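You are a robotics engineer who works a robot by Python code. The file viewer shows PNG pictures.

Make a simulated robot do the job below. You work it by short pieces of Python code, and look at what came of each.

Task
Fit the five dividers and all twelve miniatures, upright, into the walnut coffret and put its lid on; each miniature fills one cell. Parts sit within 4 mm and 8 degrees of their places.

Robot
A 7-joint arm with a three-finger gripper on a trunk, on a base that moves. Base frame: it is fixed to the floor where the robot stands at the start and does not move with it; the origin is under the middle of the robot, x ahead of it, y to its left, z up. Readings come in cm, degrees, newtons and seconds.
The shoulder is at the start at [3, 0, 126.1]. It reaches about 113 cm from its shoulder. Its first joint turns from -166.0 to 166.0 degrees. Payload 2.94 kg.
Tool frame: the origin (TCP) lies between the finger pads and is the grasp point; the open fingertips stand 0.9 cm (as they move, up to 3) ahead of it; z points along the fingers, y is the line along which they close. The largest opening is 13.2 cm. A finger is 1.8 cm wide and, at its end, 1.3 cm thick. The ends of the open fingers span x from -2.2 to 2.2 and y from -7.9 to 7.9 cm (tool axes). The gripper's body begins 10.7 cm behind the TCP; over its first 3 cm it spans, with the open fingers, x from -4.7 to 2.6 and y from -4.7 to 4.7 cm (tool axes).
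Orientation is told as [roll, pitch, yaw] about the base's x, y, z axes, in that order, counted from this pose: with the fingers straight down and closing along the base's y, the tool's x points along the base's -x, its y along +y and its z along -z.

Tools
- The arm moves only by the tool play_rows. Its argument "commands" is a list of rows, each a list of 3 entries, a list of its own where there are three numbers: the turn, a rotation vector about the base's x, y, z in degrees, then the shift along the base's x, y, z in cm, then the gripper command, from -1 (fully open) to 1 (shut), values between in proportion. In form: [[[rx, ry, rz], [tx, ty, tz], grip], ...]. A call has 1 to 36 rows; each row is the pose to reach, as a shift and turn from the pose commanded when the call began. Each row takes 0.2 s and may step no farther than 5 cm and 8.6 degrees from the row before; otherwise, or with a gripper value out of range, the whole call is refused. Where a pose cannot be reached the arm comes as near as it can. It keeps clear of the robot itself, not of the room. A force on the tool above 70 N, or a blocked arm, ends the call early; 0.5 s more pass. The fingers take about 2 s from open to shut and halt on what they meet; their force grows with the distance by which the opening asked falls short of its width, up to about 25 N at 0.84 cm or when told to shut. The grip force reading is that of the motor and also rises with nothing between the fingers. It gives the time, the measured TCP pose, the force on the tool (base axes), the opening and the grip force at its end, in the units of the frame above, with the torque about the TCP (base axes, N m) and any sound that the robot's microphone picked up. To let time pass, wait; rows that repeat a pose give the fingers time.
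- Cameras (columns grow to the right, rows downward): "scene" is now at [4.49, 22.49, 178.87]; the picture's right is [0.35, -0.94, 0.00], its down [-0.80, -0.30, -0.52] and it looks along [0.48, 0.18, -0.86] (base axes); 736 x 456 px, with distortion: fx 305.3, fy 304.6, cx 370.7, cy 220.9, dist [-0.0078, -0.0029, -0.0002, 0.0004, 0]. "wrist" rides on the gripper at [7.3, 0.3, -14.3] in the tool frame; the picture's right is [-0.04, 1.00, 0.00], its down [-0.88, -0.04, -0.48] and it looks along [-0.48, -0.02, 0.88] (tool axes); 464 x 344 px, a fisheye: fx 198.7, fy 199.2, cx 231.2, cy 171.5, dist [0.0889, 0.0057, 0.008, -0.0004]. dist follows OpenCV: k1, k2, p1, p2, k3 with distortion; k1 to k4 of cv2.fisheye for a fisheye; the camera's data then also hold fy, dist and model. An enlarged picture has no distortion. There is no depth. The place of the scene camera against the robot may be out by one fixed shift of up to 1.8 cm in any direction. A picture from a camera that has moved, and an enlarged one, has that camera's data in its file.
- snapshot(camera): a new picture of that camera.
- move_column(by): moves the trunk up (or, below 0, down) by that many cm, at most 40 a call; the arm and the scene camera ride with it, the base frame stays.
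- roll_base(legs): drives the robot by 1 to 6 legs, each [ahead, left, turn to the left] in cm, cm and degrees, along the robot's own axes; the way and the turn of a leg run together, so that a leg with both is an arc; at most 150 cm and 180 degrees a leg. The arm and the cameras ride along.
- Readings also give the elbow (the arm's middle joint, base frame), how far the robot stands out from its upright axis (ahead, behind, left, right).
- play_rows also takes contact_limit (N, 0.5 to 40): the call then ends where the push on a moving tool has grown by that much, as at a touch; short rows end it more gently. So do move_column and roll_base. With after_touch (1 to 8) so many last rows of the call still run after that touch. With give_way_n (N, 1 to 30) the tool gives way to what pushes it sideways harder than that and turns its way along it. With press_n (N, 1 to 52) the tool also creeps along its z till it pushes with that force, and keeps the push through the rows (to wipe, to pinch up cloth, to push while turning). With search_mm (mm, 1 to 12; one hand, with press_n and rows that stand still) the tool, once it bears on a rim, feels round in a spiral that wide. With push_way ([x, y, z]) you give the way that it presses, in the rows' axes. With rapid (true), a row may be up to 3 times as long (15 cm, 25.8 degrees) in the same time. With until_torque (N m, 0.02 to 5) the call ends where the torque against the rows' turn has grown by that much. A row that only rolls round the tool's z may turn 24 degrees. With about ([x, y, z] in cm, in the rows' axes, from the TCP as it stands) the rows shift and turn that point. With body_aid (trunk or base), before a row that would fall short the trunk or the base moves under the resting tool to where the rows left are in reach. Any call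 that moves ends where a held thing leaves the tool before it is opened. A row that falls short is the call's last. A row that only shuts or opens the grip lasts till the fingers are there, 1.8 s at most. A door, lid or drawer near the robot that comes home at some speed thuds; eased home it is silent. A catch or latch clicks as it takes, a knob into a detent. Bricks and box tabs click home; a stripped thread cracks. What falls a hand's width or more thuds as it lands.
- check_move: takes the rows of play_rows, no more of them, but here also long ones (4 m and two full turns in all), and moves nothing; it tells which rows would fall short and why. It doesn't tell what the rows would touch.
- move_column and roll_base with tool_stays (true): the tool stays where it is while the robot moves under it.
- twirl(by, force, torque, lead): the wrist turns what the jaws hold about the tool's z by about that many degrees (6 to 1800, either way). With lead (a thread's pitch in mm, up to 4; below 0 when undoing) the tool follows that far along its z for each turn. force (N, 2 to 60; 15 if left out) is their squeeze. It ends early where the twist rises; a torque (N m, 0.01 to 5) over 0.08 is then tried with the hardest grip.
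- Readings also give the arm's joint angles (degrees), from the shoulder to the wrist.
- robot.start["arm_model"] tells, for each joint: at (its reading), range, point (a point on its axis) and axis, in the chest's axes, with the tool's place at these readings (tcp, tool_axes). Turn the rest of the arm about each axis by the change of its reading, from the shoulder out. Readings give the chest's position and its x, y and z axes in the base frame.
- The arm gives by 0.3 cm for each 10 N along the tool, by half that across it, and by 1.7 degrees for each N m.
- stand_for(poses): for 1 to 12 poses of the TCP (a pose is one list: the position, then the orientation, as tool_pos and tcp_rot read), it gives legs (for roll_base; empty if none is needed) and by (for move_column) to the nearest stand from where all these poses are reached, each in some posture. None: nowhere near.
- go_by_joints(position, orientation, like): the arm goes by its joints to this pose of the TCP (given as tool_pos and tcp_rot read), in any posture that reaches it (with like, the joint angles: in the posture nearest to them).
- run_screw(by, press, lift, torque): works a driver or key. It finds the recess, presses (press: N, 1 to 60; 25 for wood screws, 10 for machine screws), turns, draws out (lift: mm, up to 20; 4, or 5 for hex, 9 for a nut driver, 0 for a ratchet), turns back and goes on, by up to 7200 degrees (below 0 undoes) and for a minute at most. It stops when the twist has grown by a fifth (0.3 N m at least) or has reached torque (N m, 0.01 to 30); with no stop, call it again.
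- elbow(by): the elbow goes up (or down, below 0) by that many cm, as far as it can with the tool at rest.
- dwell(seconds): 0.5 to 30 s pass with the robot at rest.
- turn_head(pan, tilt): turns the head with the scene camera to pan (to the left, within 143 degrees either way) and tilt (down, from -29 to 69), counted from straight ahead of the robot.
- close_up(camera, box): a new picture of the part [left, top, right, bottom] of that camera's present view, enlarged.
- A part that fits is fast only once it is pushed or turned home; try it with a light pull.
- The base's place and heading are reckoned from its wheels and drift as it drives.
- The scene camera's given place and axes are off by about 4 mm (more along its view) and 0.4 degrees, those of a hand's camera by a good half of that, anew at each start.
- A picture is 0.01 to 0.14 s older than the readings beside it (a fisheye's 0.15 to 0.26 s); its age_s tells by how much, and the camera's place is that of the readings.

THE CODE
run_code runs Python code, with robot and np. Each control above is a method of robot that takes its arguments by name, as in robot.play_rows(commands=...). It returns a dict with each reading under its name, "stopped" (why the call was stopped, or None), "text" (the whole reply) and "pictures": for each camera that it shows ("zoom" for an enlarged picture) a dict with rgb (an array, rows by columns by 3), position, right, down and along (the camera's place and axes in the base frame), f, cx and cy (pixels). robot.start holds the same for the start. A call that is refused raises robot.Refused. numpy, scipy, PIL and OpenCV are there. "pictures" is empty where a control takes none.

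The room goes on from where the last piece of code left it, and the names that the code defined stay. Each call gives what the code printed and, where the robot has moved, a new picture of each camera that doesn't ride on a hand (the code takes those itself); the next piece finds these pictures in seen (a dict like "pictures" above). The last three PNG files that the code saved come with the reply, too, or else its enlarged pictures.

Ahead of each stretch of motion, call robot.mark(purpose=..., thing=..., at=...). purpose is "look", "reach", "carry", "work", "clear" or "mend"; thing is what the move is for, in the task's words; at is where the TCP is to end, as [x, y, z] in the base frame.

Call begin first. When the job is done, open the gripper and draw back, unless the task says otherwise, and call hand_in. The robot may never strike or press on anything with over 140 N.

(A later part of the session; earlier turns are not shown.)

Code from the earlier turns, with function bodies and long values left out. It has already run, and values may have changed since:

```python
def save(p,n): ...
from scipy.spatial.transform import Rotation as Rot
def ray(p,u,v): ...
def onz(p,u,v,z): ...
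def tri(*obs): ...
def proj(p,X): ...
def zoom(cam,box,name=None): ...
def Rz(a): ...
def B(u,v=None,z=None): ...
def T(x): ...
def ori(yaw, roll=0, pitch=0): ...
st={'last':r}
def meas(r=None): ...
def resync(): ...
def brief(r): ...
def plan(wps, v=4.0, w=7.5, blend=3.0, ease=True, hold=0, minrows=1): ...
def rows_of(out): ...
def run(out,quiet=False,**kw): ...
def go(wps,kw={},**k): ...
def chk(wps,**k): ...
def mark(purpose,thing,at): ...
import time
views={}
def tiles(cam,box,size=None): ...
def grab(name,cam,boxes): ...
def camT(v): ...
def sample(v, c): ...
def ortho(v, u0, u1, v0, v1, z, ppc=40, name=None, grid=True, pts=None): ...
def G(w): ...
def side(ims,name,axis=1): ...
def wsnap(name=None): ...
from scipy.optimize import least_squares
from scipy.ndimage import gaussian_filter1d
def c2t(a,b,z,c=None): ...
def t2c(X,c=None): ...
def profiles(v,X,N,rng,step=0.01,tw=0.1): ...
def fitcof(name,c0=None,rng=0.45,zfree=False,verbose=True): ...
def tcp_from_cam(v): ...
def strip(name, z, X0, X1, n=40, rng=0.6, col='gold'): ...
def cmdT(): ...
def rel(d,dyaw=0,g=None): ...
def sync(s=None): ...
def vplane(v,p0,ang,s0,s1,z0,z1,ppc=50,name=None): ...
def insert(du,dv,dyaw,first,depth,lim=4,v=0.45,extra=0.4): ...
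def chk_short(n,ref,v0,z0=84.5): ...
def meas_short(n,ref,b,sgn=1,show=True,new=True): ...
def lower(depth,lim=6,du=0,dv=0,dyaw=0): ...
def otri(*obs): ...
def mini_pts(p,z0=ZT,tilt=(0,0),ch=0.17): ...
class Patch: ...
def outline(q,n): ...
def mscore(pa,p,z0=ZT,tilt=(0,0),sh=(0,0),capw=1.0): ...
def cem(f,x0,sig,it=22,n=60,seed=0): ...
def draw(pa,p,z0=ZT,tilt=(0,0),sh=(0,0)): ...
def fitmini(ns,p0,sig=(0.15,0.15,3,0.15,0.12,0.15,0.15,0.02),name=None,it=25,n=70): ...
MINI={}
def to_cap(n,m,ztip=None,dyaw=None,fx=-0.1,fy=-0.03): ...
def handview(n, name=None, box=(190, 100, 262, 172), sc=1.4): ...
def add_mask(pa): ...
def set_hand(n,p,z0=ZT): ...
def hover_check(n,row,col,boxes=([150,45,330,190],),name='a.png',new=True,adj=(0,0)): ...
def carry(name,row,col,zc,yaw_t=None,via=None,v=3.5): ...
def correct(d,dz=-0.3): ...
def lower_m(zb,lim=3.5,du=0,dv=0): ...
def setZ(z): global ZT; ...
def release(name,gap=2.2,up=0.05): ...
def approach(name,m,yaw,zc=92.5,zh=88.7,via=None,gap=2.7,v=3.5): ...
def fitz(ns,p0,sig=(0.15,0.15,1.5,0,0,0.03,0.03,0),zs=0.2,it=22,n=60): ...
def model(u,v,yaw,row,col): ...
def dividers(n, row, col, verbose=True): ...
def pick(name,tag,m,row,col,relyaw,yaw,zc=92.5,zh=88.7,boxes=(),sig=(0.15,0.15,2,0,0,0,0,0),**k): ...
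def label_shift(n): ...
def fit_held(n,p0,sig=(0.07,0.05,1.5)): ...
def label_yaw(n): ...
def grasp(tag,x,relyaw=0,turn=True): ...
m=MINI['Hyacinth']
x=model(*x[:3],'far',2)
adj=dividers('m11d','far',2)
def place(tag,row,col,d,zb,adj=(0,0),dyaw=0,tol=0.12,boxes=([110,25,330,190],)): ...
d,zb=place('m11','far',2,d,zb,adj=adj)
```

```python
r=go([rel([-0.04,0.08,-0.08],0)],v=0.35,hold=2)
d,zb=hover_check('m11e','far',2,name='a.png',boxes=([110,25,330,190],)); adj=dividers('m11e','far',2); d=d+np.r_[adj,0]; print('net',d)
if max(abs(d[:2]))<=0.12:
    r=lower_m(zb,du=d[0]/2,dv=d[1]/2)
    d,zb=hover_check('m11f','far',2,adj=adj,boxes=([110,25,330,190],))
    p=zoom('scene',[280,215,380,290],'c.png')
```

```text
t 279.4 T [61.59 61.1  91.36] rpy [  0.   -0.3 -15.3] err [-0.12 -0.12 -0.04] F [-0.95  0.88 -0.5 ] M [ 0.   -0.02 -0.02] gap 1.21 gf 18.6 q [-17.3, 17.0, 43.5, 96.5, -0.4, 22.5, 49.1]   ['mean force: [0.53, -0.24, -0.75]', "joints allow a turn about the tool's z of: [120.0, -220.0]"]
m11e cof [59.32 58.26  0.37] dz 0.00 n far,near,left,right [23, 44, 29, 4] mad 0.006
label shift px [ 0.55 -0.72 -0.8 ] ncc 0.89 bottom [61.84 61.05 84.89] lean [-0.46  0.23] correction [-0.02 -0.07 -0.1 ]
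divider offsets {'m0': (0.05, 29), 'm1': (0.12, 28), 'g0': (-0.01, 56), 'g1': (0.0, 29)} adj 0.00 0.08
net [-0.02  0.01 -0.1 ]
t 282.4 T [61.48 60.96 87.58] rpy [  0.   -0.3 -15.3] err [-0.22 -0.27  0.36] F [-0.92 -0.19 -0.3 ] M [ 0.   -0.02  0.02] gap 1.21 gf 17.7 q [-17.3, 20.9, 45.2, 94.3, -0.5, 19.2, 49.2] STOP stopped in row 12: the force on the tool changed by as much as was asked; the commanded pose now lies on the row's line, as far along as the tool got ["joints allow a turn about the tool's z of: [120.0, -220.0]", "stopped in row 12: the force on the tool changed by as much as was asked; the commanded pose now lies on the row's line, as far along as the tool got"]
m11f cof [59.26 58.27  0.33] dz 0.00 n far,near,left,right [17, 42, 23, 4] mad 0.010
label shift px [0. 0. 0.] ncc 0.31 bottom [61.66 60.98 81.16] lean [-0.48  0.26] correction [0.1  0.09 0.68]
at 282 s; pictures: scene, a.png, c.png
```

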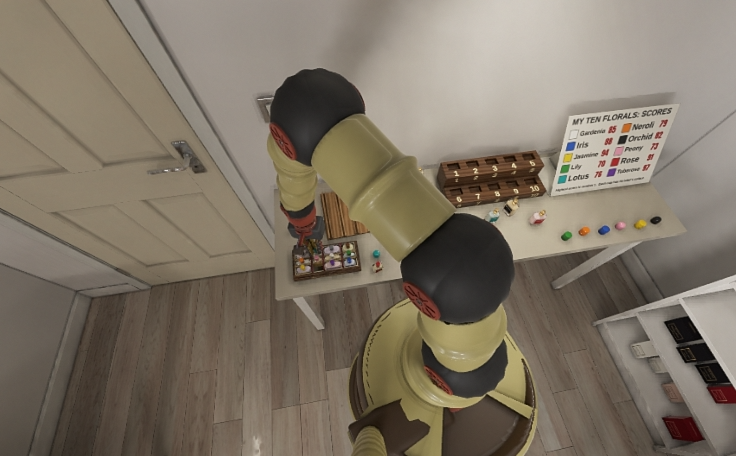

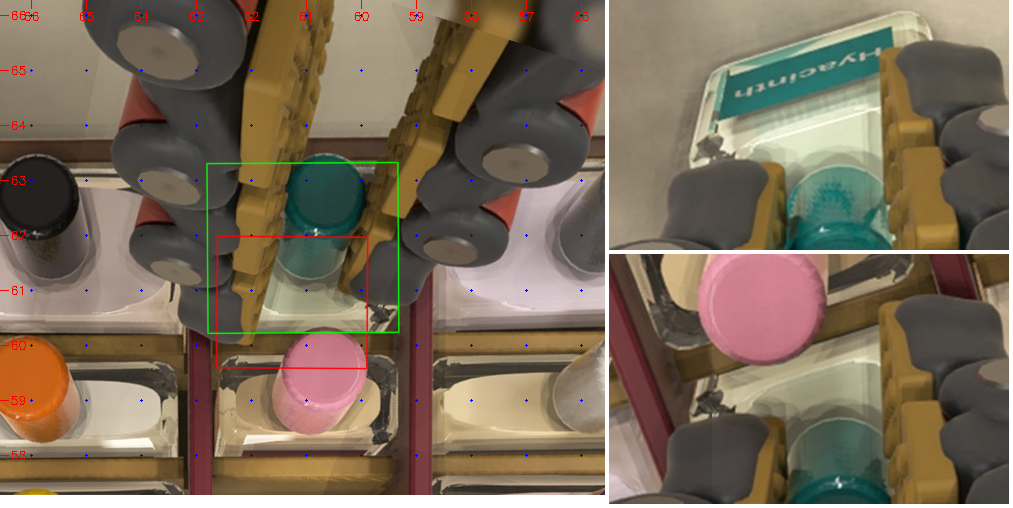

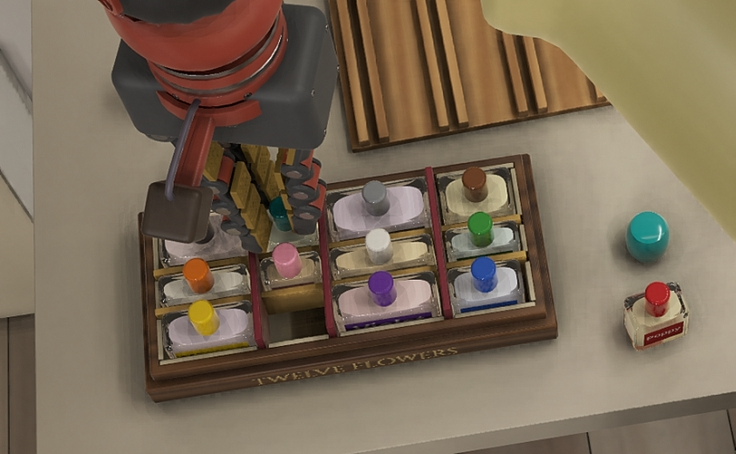

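```python
r=release('Hyacinth',gap=1.9,up=0.25)
m=MINI['Poppy']
x=pick('Poppy','m12',m,'near',2,-18,m[2]+18,zc=92,v=3,boxes=[[40,130,200,260]],sig=(0.2,0.2,2,0.05,0.05,0,0,0))
grab('s12','scene',[[285,200,470,290]])
x=model(*x[:3],'near',2)
p=grasp('m12',x,relyaw=-18)
r=carry('Poppy','near',2,88,v=3)
d,zb=hover_check('m12d','near',2,boxes=([110,45,330,200],)); adj=dividers('m12d','near',2); print(label_yaw('m12d'))
```

```text
t 283.2 T [61.41 61.2  87.99] rpy [ -0.1  -0.3 -15.3] err [-0.11  0.17  0.16] F [ 0.04 -0.76 -0.3 ] M [ 0.03  0.02 -0.03] gap 1.91 gf 0.1 q [-17.3, 20.7, 45.1, 94.5, -0.6, 19.5, 49.4]   ["joints allow a turn about the tool's z of: [120.0, -220.0]"]
t 286.1 T [54.1  41.89 88.73] rpy [-0.   0.5 27.6] err [0.13 0.26 0.03] F [0.  0.  0.4] M [ 0.02 -0.01  0.04] gap 2.63 gf 0.1 q [3.4, 6.8, 52.6, 112.9, -0.4, 7.9, -14.3]   ["joints allow a turn about the tool's z of: [350.0, -320.0]"]
(array([54.05, 41.98, 88.82]), array([ 0.11,  0.36, 27.62]))
['m12a'] [53.96 41.79 10.98  3.18  2.15  3.12  5.05  0.65] score 0.72 [0. 0.]
to cap [-0.18 -0.2  -2.17] dyaw 1.4
t 287.6 T [54.   41.57 86.71] rpy [ 0.3  0.2 29.1] err [0.2  0.14 0.08] F [-0.12 -0.91  0.2 ] M [ 0.01 -0.    0.02] gap 2.63 gf 0.1 q [4.2, 9.3, 54.2, 111.2, 3.1, 5.4, -20.2]   ["joints allow a turn about the tool's z of: [350.0, -320.0]"]
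['m12b'] [54.01 41.64 10.92  3.12  2.1   3.12  5.05  0.65] score 0.61 [0. 0.]
left over [-0.17  0.14 -0.17]
t 289.3 T [53.9  41.62 86.71] rpy [ 0.2  0.3 29.1] err [0.22 0.09 0.08] F [-0.98 -0.06  0.2 ] M [ 0.02 -0.02 -0.01] gap 1.24 gf 15.8 q [4.1, 9.4, 54.1, 111.4, 2.1, 5.3, -19.0]   ['mean force: [-0.18, -0.02, -0.07]', "joints allow a turn about the tool's z of: [350.0, -320.0]"]
held [54.04 41.71  6.64] score 0.28 cap in tool [-0.16 -0.04  2.09] rel yaw -22.4
label yaw 2.92
t 292.2 T [56.56 61.35 91.82] rpy [-0.1  0.  20.1] err [0.2  0.3  0.18] F [ 0.62 -0.34 -0.5 ] M [-0.02  0.01 -0.01] gap 1.24 gf 16.0 q [-20.9, 13.0, 44.7, 102.7, 0.0, 19.5, 17.1]   ['mean force: [0.18, -0.63, -0.43]', "joints allow a turn about the tool's z of: [150.0, -190.0]"]
m12d cof [59.06 58.38  0.63] dz 0.00 n far,near,left,right [12, 56, 10, 12] mad 0.002
label shift px [ 0.07  0.01 -0.15] ncc 0.94 bottom [56.55 61.25 85.29] lean [-0.32  0.3 ] correction [-0.36 -0.2  -0.22]
divider offsets {'m0': (-0.04, 17), 'm1': (0.06, 18), 'g0': (-0.03, 21), 'g1': (-0.05, 16)} adj -0.01 0.01
0.2420632199708462
at 292 s; pictures: scene, c.png, b.png, a.png
```

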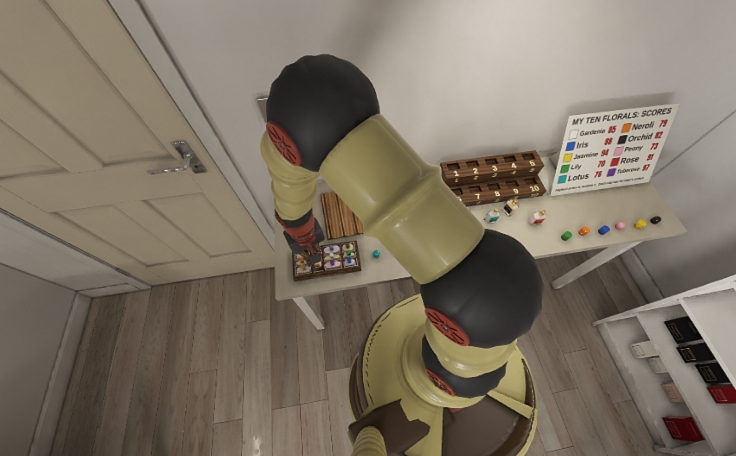

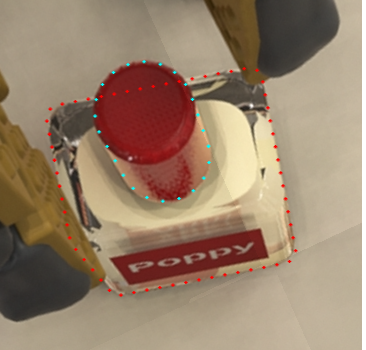

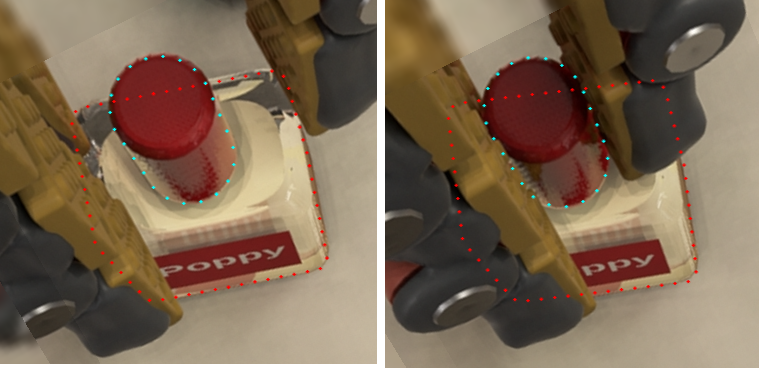

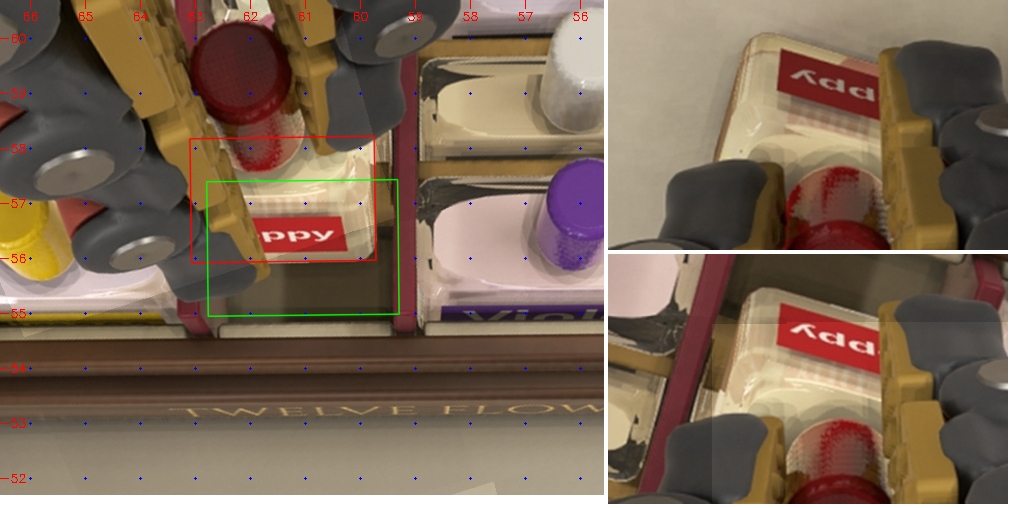

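```python
d,zb=place('m12','near',2,d,zb,adj=adj,boxes=([110,45,330,200],))
```

```text
t 293.3 T [56.18 61.   91.34] rpy [-0.1  0.1 19.6] err [0.11 0.11 0.04] F [-0.5  -0.78  0.  ] M [ 0.02 -0.04  0.01] gap 1.24 gf 15.8 q [-21.0, 13.1, 45.0, 102.8, -0.1, 18.9, 17.8]   ["joints allow a turn about the tool's z of: [150.0, -190.0]"]
m12e cof [59.34 58.21  0.43] dz 0.00 n far,near,left,right [13, 56, 10, 12] mad 0.002
label shift px [ 0.05 -0.04 -0.13] ncc 0.94 bottom [56.43 60.89 84.92] lean [-0.27  0.3 ] correction [ 0.04 -0.    0.23]
divider offsets {'m0': (0.06, 15), 'm1': (0.09, 12), 'g0': (-0.02, 23), 'g1': (-0.03, 12)} adj -0.01 0.07
net [0.03 0.07 0.23]
t 296.3 T [56.21 61.08 87.73] rpy [-0.1  0.2 19.7] err [0.12 0.14 0.65] F [-0.64 -0.3   0.2 ] M [-0.03  0.03  0.  ] gap 1.17 gf 16.1 q [-20.9, 17.2, 46.9, 100.4, 0.0, 15.4, 17.6] STOP stopped in row 12: the force on the tool changed by as much as was asked; the commanded pose now lies on the row's line, as far along as the tool got ["joints allow a turn about the tool's z of: [150.0, -190.0]", "stopped in row 12: the force on the tool changed by as much as was asked; the commanded pose now lies on the row's line, as far along as the tool got"]
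m12f cof [59.44 58.41  0.46] dz 0.00 n far,near,left,right [14, 49, 2, 6] mad 0.003
label shift px [0. 0. 0.] ncc 0.35 bottom [56.44 61.01 81.18] lean [-0.31  0.33] correction [0.13 0.14 0.35]
at 296 s; pictures: scene, a.png, c.png
```

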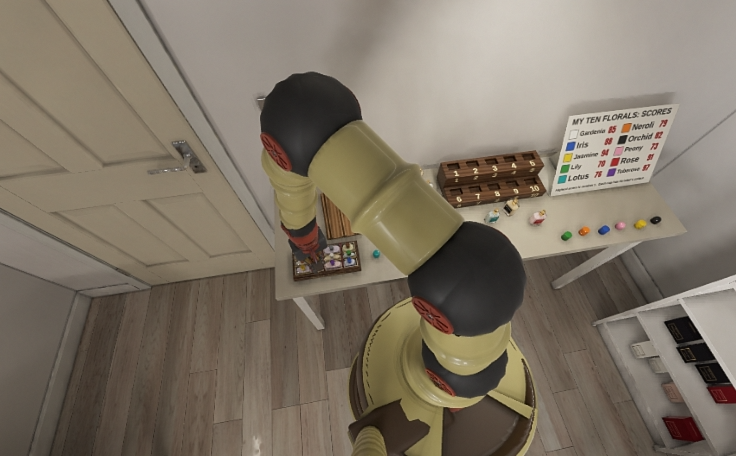

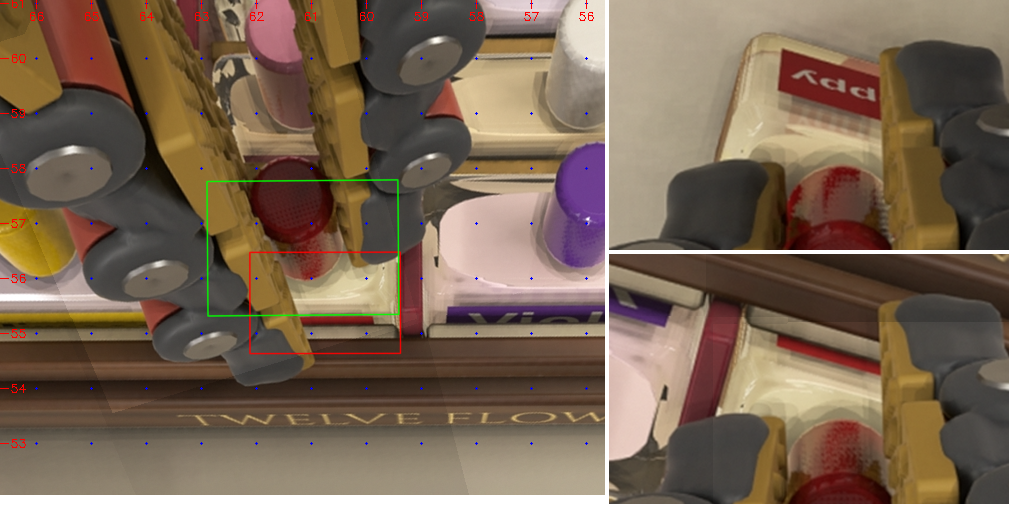

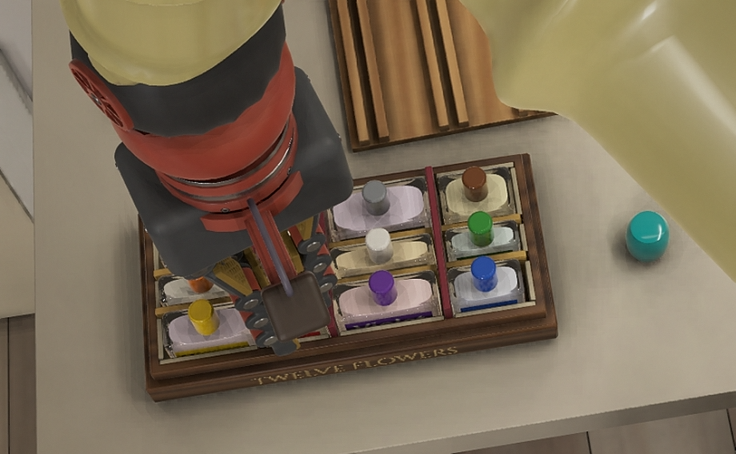

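```python
side([ortho(n,56,74,8,38,85,ppc=22) for n in ['m12a','m6a']],'a.png')
side([ortho(n,56,74,8,38,85,ppc=22) for n in ['w9','m9a']],'b.png')
side([ortho('s12',52,78,8,72,85,ppc=20)],'c.png');
```

```text
at 296 s; pictures: a.png, b.png, c.png
```

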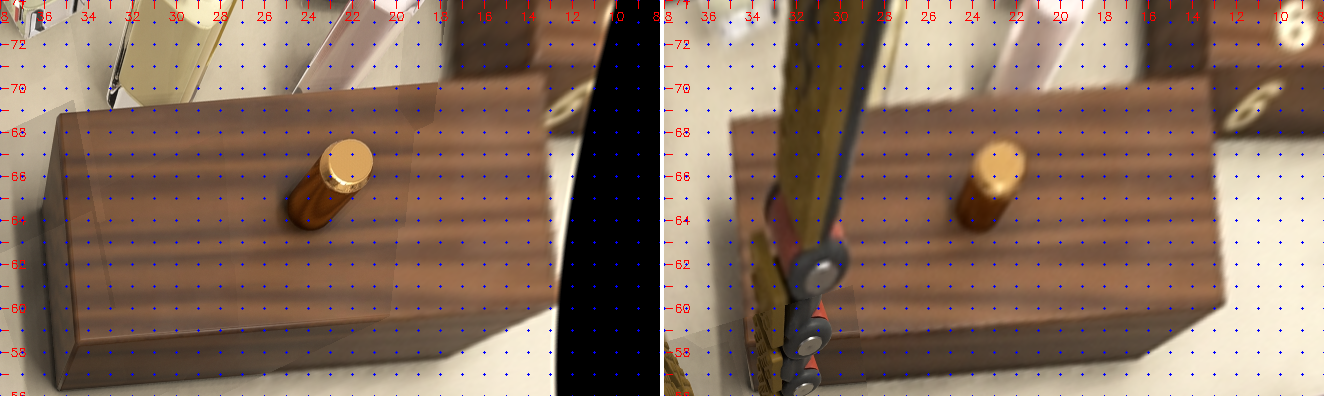

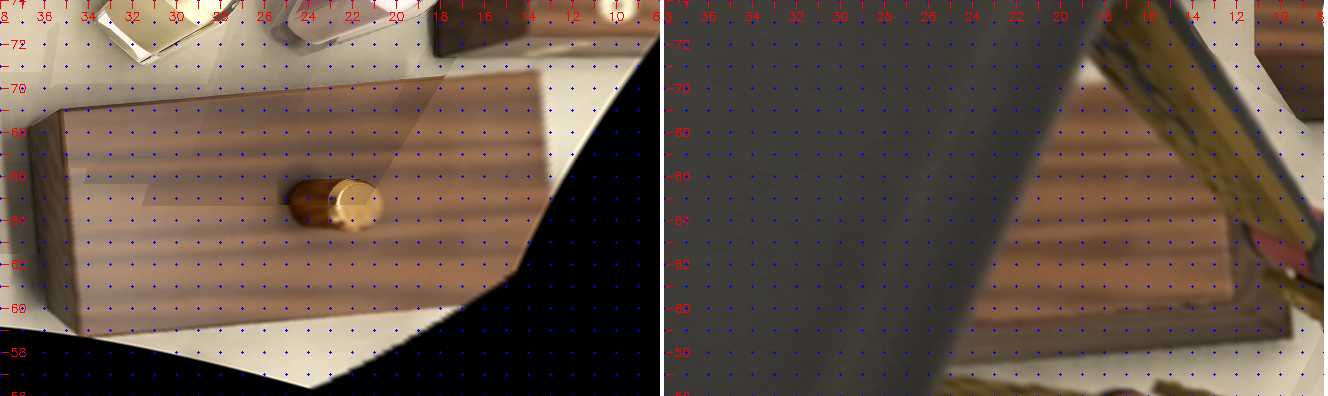

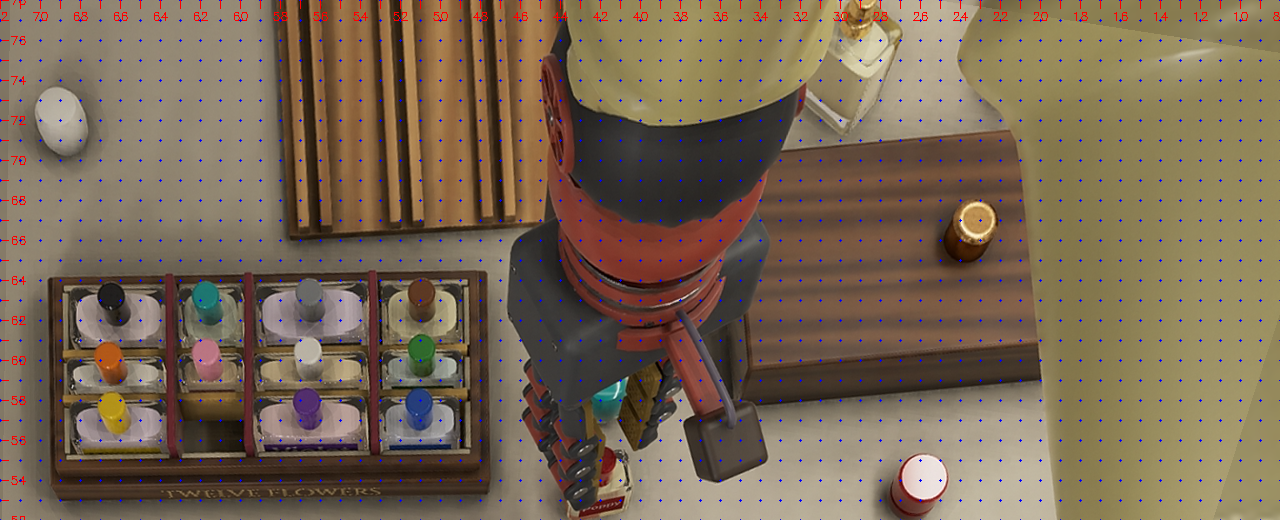

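```python
print(otri(('m12a',66.7,22.1,85),('w9',64.75,21.75,85)),otri(('m12a',68.85,35.35,85),('w9',69.05,35.2,85)),otri(('m12a',58.35,34.5,85),('w9',58.7,34.35,85)))
r=release('Poppy',gap=1.9,up=0.25)
p0=T(st['P']); mark('reach','lid',[64.8,23.8,87.8])
r=go([([p0[0],p0[1],93.5],None,None),([64.75,23.8,93.5],ori(4.8),G(3.4)),([64.75,23.8,90.5],ori(4.8),None)],v=4,w=7.5,blend=1.5,hold=1)
grab('La','wrist',[[100,40,365,215]]); print(tcp_from_cam(views['La']))
ortho('La',56,73,10,38,84.75,ppc=40,name='a.png')
p=zoom('scene',[280,225,370,290],'c.png')
```

```text
(array([64.8 , 23.77, 86.81]), array([0., 0.])) (array([69.06, 35.24, 84.87]), array([0.09, 0.09])) (array([58.58, 34.32, 84.68]), array([0.1, 0.1]))
t 297.1 T [56.16 61.02 87.91] rpy [-0.1  0.2 19.7] err [-0.07 -0.02 -0.06] F [-0.09  0.03  0.7 ] M [0.   0.01 0.03] gap 1.9 gf 0.1 q [-21.0, 17.1, 46.8, 100.5, -0.2, 15.6, 17.8]   ["joints allow a turn about the tool's z of: [150.0, -190.0]"]
t 300.9 T [64.42 23.86 90.11] rpy [0.3 0.1 4.9] err [-0.33  0.06 -0.39] F [ 0.16  0.15 -0.1 ] M [-0.03 -0.02  0.01] gap 3.29 gf 0.0 q [30.1, 15.2, 45.3, 101.1, 0.7, 18.5, -19.4]   ["joints allow a turn about the tool's z of: [190.0, -150.0]"]
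(array([64.45, 23.86, 90.19]), array([0.31, 0.19, 4.97]))
at 301 s; pictures: scene, a.png, c.png
```

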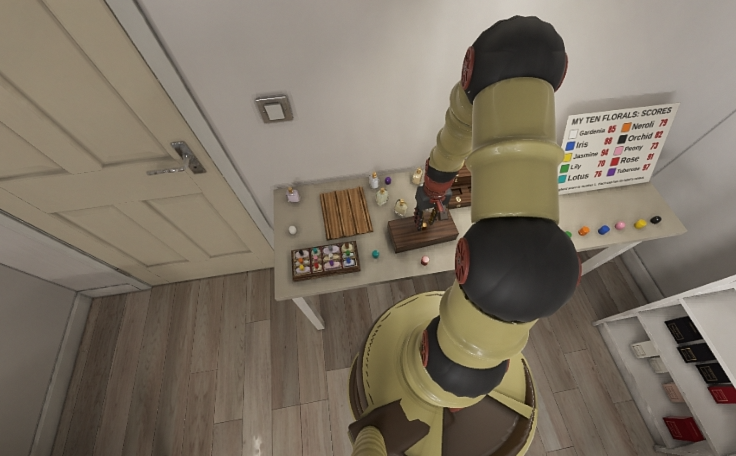

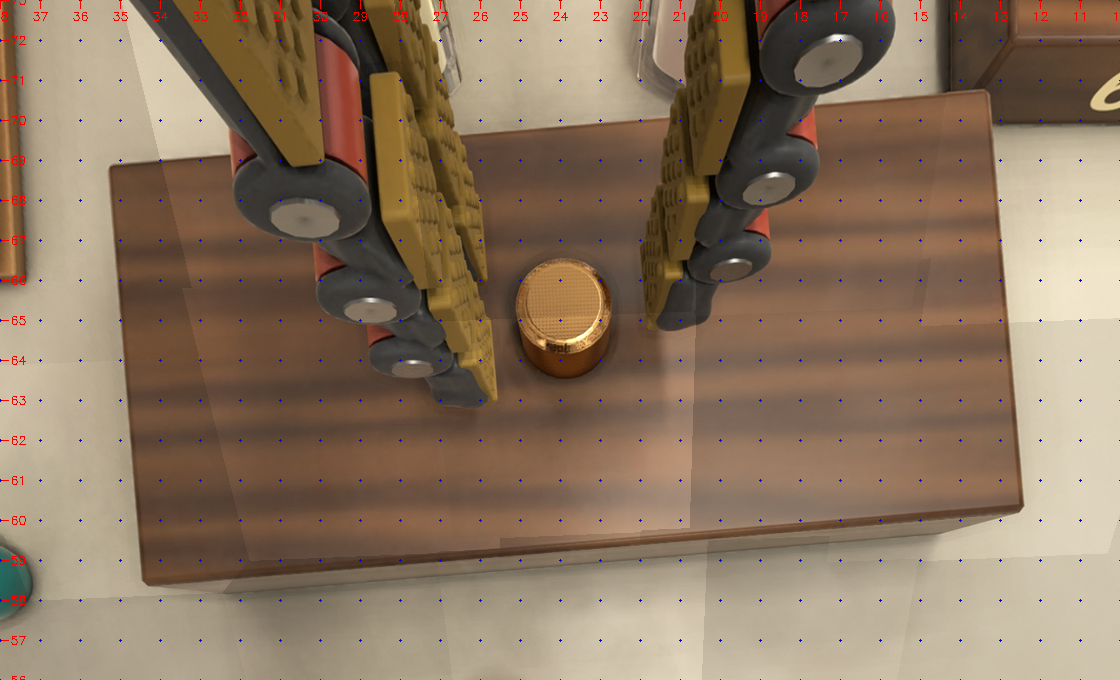

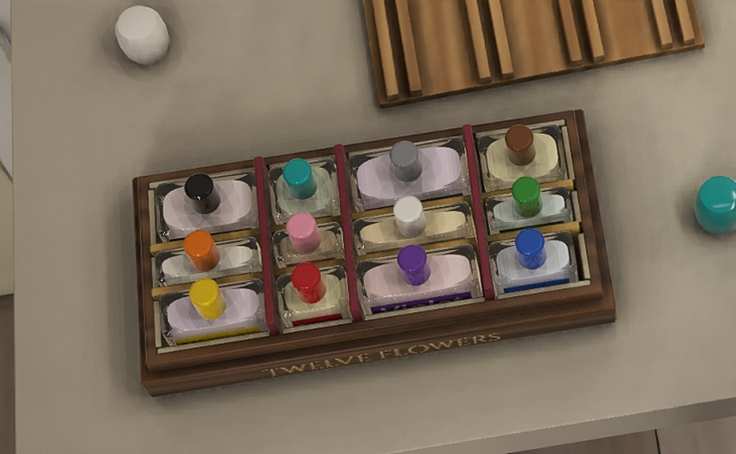

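```python
r=go([rel([0.03,-0.02,-2.35],0)],v=1.2,hold=1,kw=dict(contact_limit=5))
assert not r['stopped']
r=go([rel([0,0,0],0,1.0)],hold=5)
time.sleep(0.6)
grab('Lb','wrist',[[95,40,370,215]]); print(tcp_from_cam(views['Lb']))
def edge_fit(n,segs,pose0,free,rng=(0.5,0.15),verbose=True):
    # segs: (A,B,outward) in the body's frame; silhouettes, dark inside and light outside; pose: u,v,z,rx,ry,yaw,scale_a,scale_b
    v=views[n]; o,M=camT(v); pose=np.array(pose0,float)
    L=np.vstack([np.linspace(A,Bq,max(4,int(np.linalg.norm(np.subtract(A,Bq))/0.2))) for A,Bq,_ in segs])
    cnt=[max(4,int(np.linalg.norm(np.subtract(A,Bq))/0.2)) for A,Bq,_ in segs]; sid=np.repeat(np.arange(len(segs)),cnt)
    D=np.array([np.subtract(Bq,A) for A,Bq,_ in segs],float)[sid]; O=np.array([w for _,_,w in segs],float)[sid]
    def W(p):
        R=Rot.from_rotvec([p[3],p[4],0],degrees=True).as_matrix()@Rz(p[5]); return (L*[p[6],p[7],1])@R.T+p[:3],R
    for rg in rng:
        X,R=W(pose); N=np.cross(X-o,D@R.T); N/=np.linalg.norm(N,axis=1)[:,None]; N*=np.sign((N*(O@R.T)).sum(1))[:,None]
        s=np.arange(-rg-0.15,rg+0.15,0.01); pr=sample(v,(X[:,None]+s[None,:,None]*N[:,None]-o)@M).astype(float)
        g=gaussian_filter1d(pr[...,1]+pr[...,2],2,axis=1,order=1); g[:,:15]=0; g[:,-15:]=0; k=g.argmax(1); i=np.arange(len(k))
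        a=pr[i,np.minimum(k+10,len(s)-1)]; b=pr[i,np.maximum(k-10,0)]
        ok=(a[:,1]>b[:,1]+12)&(b[:,0]>b[:,2]+10)&(b[:,0]<1.9*b[:,1])&(b[:,1]<0.86*b[:,0]+6)&(a[:,2]>0.62*a[:,0])
        Y=X+s[k][:,None]*N; Nn=np.cross(Y-o,D@R.T); Nn/=np.linalg.norm(Nn,axis=1)[:,None]
        def res(x):
            p=pose.copy(); p[free]=x; return np.r_[((W(p)[0]-o)*Nn).sum(1)[ok],(x-pose[free])*0.003]
        f=least_squares(res,pose[free],loss='cauchy',f_scale=0.02); pose[free]=f.x
    e=f.fun[:ok.sum()]
    if verbose: print(n,np.round(pose,3).tolist(),'used',[int((ok&(sid==j)).sum()) for j in range(len(segs))],'med',[round(float(np.median(abs(e[sid[ok]==j]))),3) if (sid[ok]==j).any() else None for j in range(len(segs))])
    return pose
LA,LB,LH=5.3,11.08,4.55
top=[((LA,-10.7,LH),(LA,10.7,LH),(1,0,0)),((-5,LB,LH),(5,LB,LH),(0,1,0)),((-5,-LB,LH),(5,-LB,LH),(0,-1,0))]
front=lambda h:[((-LA,-10.6,0),(-LA,10.6,0),(-1,0,0)),((-LA,LB,0.2),(-LA,LB,h-0.2),(-1,1,0)),((-LA,-LB,0.2),(-LA,-LB,h-0.2),(-1,-1,0))]
LID=top+front(LH)
pa=edge_fit('La',LID,[64.6,23.85,80.2,0,0,4.95,1,1],[0,1,5,6,7])
pb=edge_fit('Lb',LID,pa,[0,1,5,6,7])
pb6=edge_fit('Lb',LID,pa,[0,1,2,3,4,5])
ortho('Lb',56,73,10,38,84.75,ppc=40,name='a.png');
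```

```text
t 302.6 T [64.43 23.71 88.02] rpy [0.3 0.1 4.9] err [-0.35 -0.07 -0.13] F [0.  0.  0.2] M [0.02 0.02 0.01] gap 3.29 gf 0.0 q [30.2, 17.8, 46.3, 99.4, 0.8, 16.6, -19.6]   ["joints allow a turn about the tool's z of: [190.0, -150.0]"]
t 304.6 T [64.62 23.73 87.91] rpy [0.4 0.2 4.9] err [-0.16 -0.05 -0.24] F [0.45 0.37 0.5 ] M [ 0.01 -0.07  0.03] gap 2.13 gf 24.8 q [30.2, 17.9, 46.3, 99.3, 0.8, 16.7, -19.8]   ['mean force: [-0.11, -0.16, 0.23]', "joints allow a turn about the tool's z of: [190.0, -150.0]"]
(array([64.72, 23.68, 87.99]), array([0.43, 0.21, 5.05]))
La [64.773, 23.881, 80.2, 0.0, 0.0, 4.815, 0.956, 0.998] used [55, 50, 46, 105, 9, 12] med [0.0, 0.01, 0.0, 0.001, 0.111, 0.135]
Lb [65.057, 23.693, 80.2, 0.0, 0.0, 4.696, 0.958, 1.003] used [55, 50, 45, 105, 9, 11] med [0.001, 0.0, 0.0, 0.001, 0.121, 0.119]
Lb [65.032, 23.698, 80.285, -0.154, -0.047, 4.686, 0.956, 0.998] used [56, 50, 44, 105, 10, 11] med [0.029, 0.002, 0.009, 0.003, 0.126, 0.117]
at 305 s; pictures: scene, a.png
```

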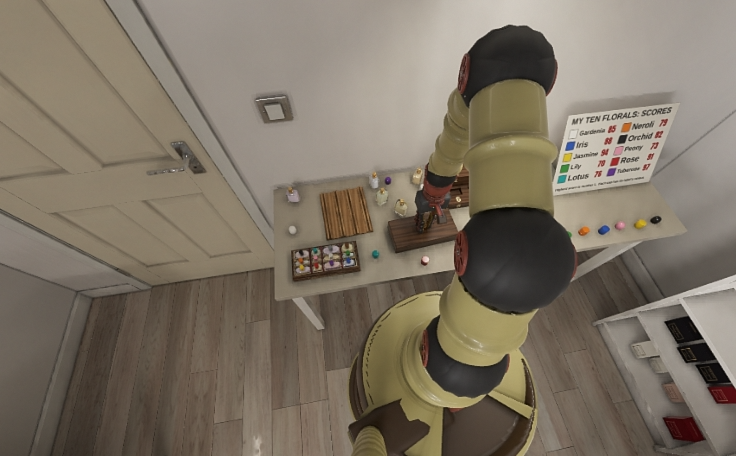

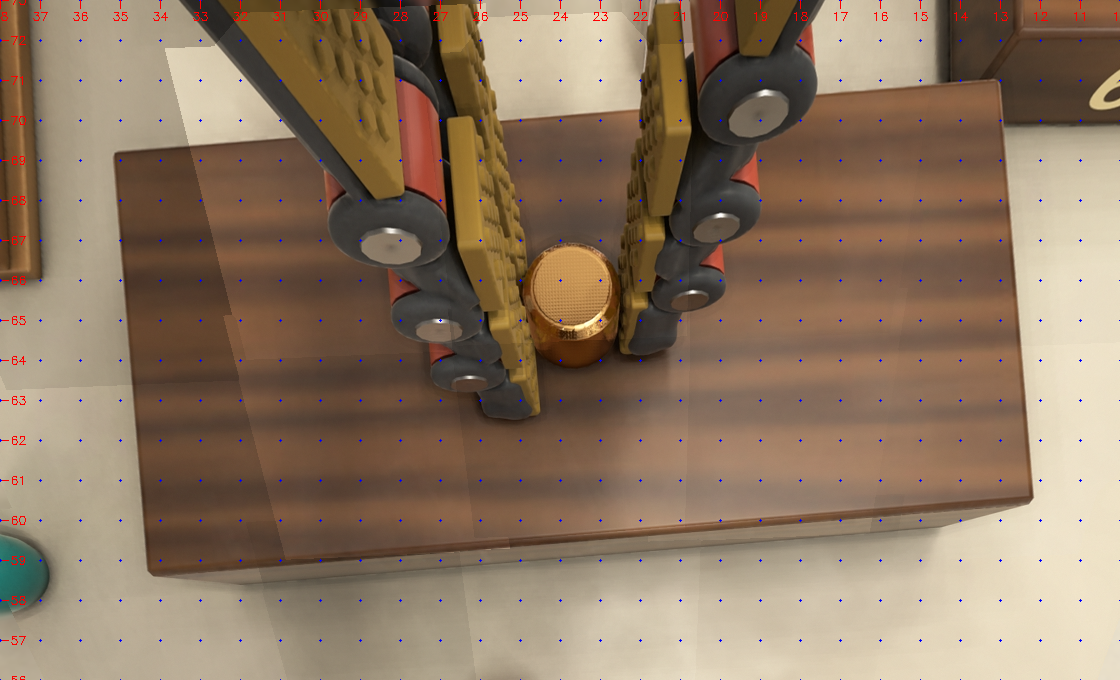

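```python
LID=top+[((-LA,-10.7,LH-0.08),(-LA,10.7,LH-0.08),(-1,0,0))]
pa=edge_fit('La',LID,[64.6,23.85,80.2,0,0,4.95,1,1],[0,1,5,6,7],rng=(0.25,0.1))
pb=edge_fit('Lb',LID,[64.85,23.67,80.2,0,0,4.8,1,1],[0,1,5,6,7],rng=(0.25,0.1))
o,M=camT(views['Lb']); P,e=tcp_from_cam(views['Lb'])
lid=dict(c=M.T@(pb[:3]-o),R=M.T@Rz(pb[5]),dz=P[2]-80.2,rel=pb[5]-e[2],off=(Rz(-e[2])@(pb[:3]-P))[:2],s=pb[6:8]); print(lid['off'],lid['rel'],lid['dz'])
sync(views['Lb']['full'])
cs=np.array([views[n]['cof'] for n in ['m10d','m10e','m10f','m11e','m11f','m12d','m12e','m12f']]).mean(0); print(cs)
eul=cmdT()[1]; yaw=cs[2]-lid['rel']; q=cs[:2]-Rz(yaw)[:2,:2]@lid['off']; p0=T(st['P']); dz=lid['dz']
Rl=Rot.from_euler('z',yaw-eul[2],degrees=True)*st['R']
mark('carry','lid',[q[0],q[1],82.5+dz])
r=go([([p0[0],p0[1],88.6+dz],None,None),([q[0],q[1],88.6+dz],Rl,None),([q[0],q[1],85.3+dz],Rl,None)],v=3,w=5,blend=1.2,hold=2)
def lid_view(n):
    grab(n,'wrist',[[95,40,370,215]]); o,M=camT(views[n]); X=o+M@lid['c']; R=M@lid['R']; yw=np.degrees(np.arctan2(R[1,0],R[0,0])); rv=Rot.from_matrix(R@Rz(-yw)).as_rotvec(degrees=True)
    p0=np.r_[X,rv[:2],yw,lid['s']]; print('rigid',p0)
    p=edge_fit(n,LID,p0,[0,1,2,3,4,5],rng=(0.25,0.1))
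    return p0,p
p0,p1=lid_view('Lc')
side([ortho('Lc',51,57,45,72,82.45,ppc=50),ortho('Lc',51,67,45,72,p0[2]+LH,ppc=50)],'a.png',0)
p=zoom('scene',[275,215,385,290],'c.png')
```

```text
La [64.55, 23.864, 80.2, 0.0, 0.0, 4.82, 0.998, 0.998] used [55, 50, 46, 106] med [0.001, 0.008, 0.001, 0.001]
Lb [64.81, 23.673, 80.2, 0.0, 0.0, 4.7, 1.004, 1.003] used [55, 50, 45, 106] med [0.0, 0.0, 0.0, 0.001]
[ 0.09 -0.02] -0.3524589967837146 7.791309966833836
[59.3  58.3   0.42]
t 309.2 T [59.15 58.28 93.01] rpy [0.2 0.1 0.6] err [-0.05 -0.04 -0.08] F [ 0.15 -0.16 -0.4 ] M [-0.   -0.04 -0.01] gap 2.13 gf 25.1 q [-15.7, 12.1, 43.7, 102.7, 0.5, 21.2, 30.8]   ['mean force: [-0.1, 0.11, -1.47]', "joints allow a turn about the tool's z of: [140.0, -200.0]"]
rigid [59.44 58.33 85.31 -0.18 -0.22  0.25  1.    1.  ]
Lc [59.443, 58.33, 85.301, -0.166, -0.218, 0.23, 1.004, 1.003] used [36, 50, 31, 82] med [0.001, 0.0, 0.001, 0.001]
at 309 s; pictures: scene, a.png, c.png
```

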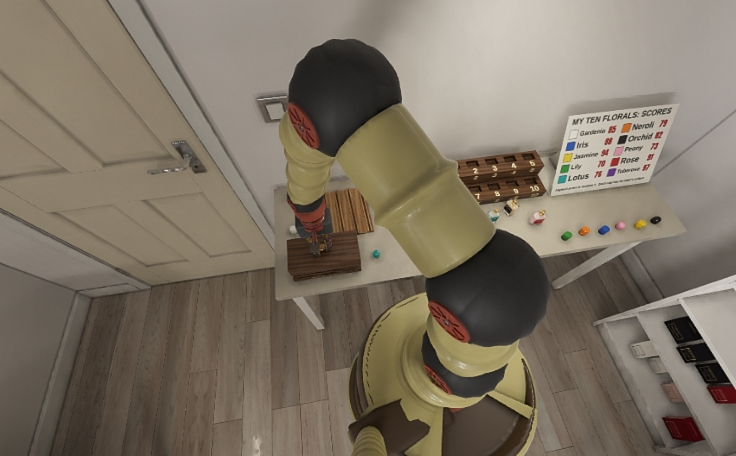

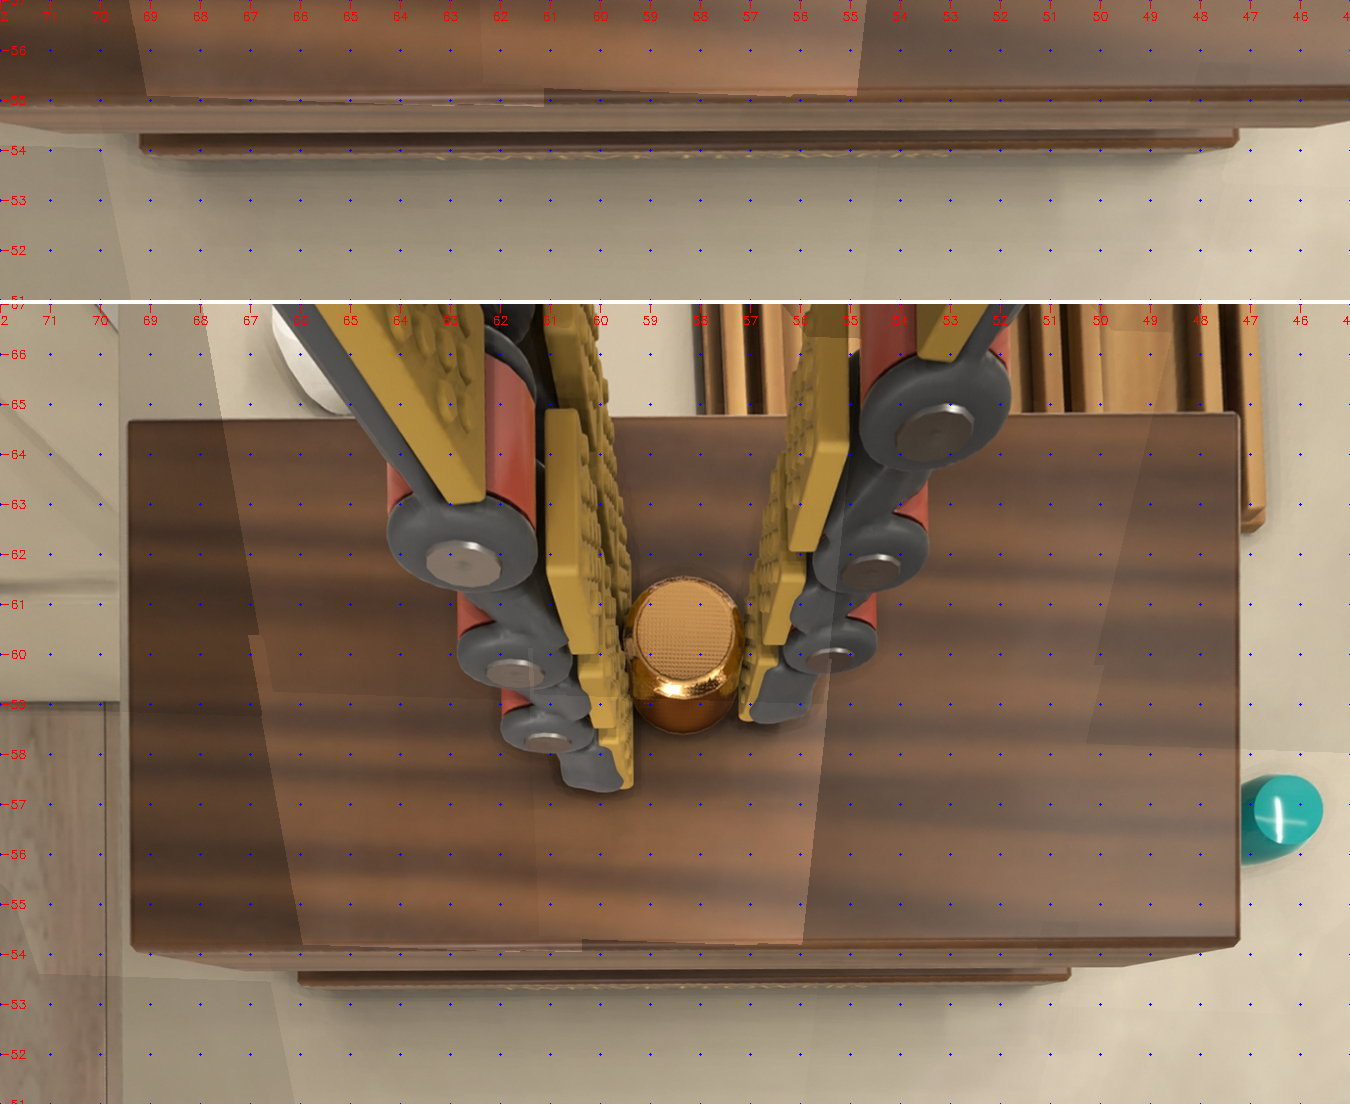

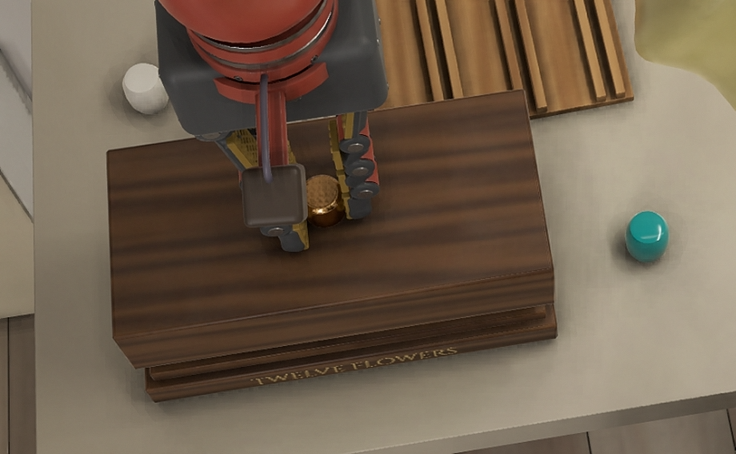

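```python
def base_vs_lid(n,p):
    v=views[n]; zs=82.25
    bs=np.arange(-10.3,10.31,0.2); c=np.array([p[0],p[1],p[5]]); X=c2t(-LA*lid['s'][0],bs,zs,c); N=np.tile([-1.,0,0],(len(bs),1))
    s,pr=profiles(v,X,N,0.6); g=gaussian_filter1d(pr[...,1]+pr[...,2],1.5,axis=1,order=1); g[:,:38]=0; g[:,-15:]=0; k=g.argmax(1)
    f=least_squares(lambda x:x[0]+x[1]*bs-s[k],[np.median(s[k]),0],loss='cauchy',f_scale=0.02).x
    ends=[]
    for sg in (1,-1):
        X=c2t(-LA*lid['s'][0]-(f[0]+f[1]*sg*11)+np.array([0.09,0.12]),sg*LB*lid['s'][1],zs,c); N=np.tile([0,sg*1.,0],(2,1))
        s,pr=profiles(v,X,N,0.6,tw=0.01); g=gaussian_filter1d((pr[...,1]+pr[...,2]).mean(0),2,order=1); ends.append(s[g.argmax()])
    d=np.array([-f[0],(ends[0]-ends[1])/2,np.degrees(f[1])]); print('base minus lid',d,'ends',np.round(ends,2)); return d
d=base_vs_lid('Lc',p1)
r=go([rel([d[0]*0.8,d[1]*0.8,-0.5],d[2]),rel([d[0]*0.8,d[1]*0.8,-1.5],d[2])],v=0.5,blend=0.1,hold=1,kw=dict(contact_limit=4))
p0,p1=lid_view('Ld'); d=base_vs_lid('Ld',p1)
side([ortho('Ld',52.5,55.5,v0,v0+4,82.25,ppc=150) for v0 in (67,45.5)],'a.png')
p=zoom('scene',[275,215,385,290],'c.png')
```

```text
base minus lid [-0.12 -0.08  0.13] ends [-0.14  0.01]
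t 311.1 T [59.18 58.17 91.62] rpy [0.2 0.  0.6] err [ 0.07 -0.08  0.03] F [-0.07 -0.19 -2.3 ] M [-0.03  0.01  0.  ] gap 2.13 gf 24.3 q [-15.7, 13.5, 44.5, 102.1, 0.4, 19.6, 30.9]   ["joints allow a turn about the tool's z of: [140.0, -200.0]"]
rigid [59.33 58.13 83.85 -0.25 -0.15  0.34  1.    1.  ]
Ld [59.336, 58.122, 83.841, -0.216, -0.167, 0.31, 1.004, 1.003] used [35, 50, 35, 82] med [0.001, 0.0, 0.002, 0.0]
base minus lid [-0.03  0.21  0.15] ends [ 0.14 -0.28]
at 311 s; pictures: scene, a.png, c.png
```

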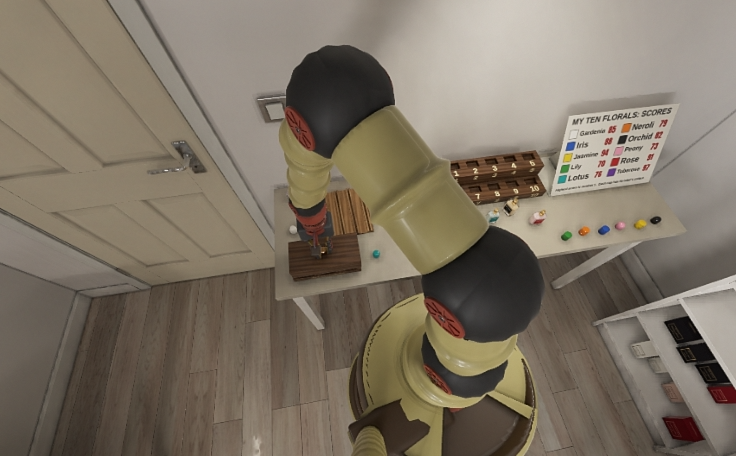

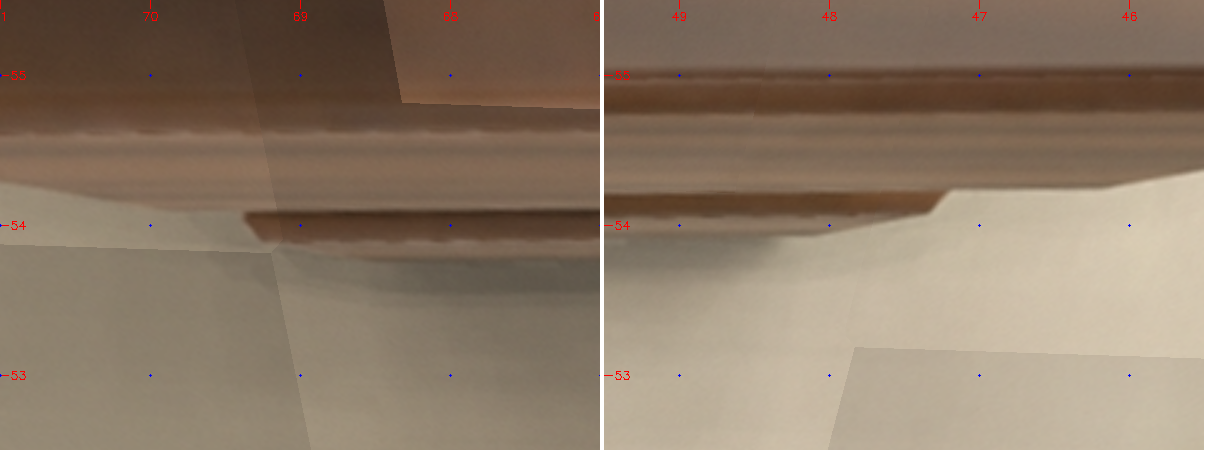

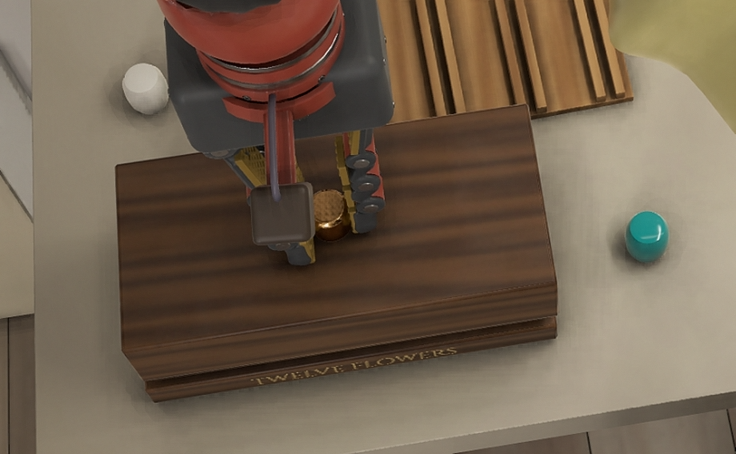

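```python
r=go([rel([-0.03,0.16,-0.15],0.15)],v=0.35,hold=2)
p0,p1=lid_view('Le'); d=base_vs_lid('Le',p1)
side([ortho('Le',52.5,55.5,v0,v0+4,82.25,ppc=150) for v0 in (67,45.5)],'a.png');
```

```text
t 311.9 T [59.09 58.29 91.44] rpy [0.2 0.1 0.6] err [ 0.01 -0.13 -0.  ] F [-0.63  0.02 -1.3 ] M [0.04 0.01 0.04] gap 2.13 gf 24.9 q [-15.9, 13.7, 44.6, 102.0, 0.4, 19.5, 31.1]   ['mean force: [-0.15, 0.11, -1.79]', "joints allow a turn about the tool's z of: [140.0, -200.0]"]
rigid [59.21 58.31 83.7  -0.27 -0.07  0.36  1.    1.  ]
Le [59.216, 58.308, 83.691, -0.206, -0.068, 0.335, 1.004, 1.003] used [33, 50, 36, 82] med [0.002, 0.0, 0.001, 0.0]
base minus lid [0.04 0.04 0.14] ends [-0.05 -0.12]
at 312 s; pictures: scene, a.png
```

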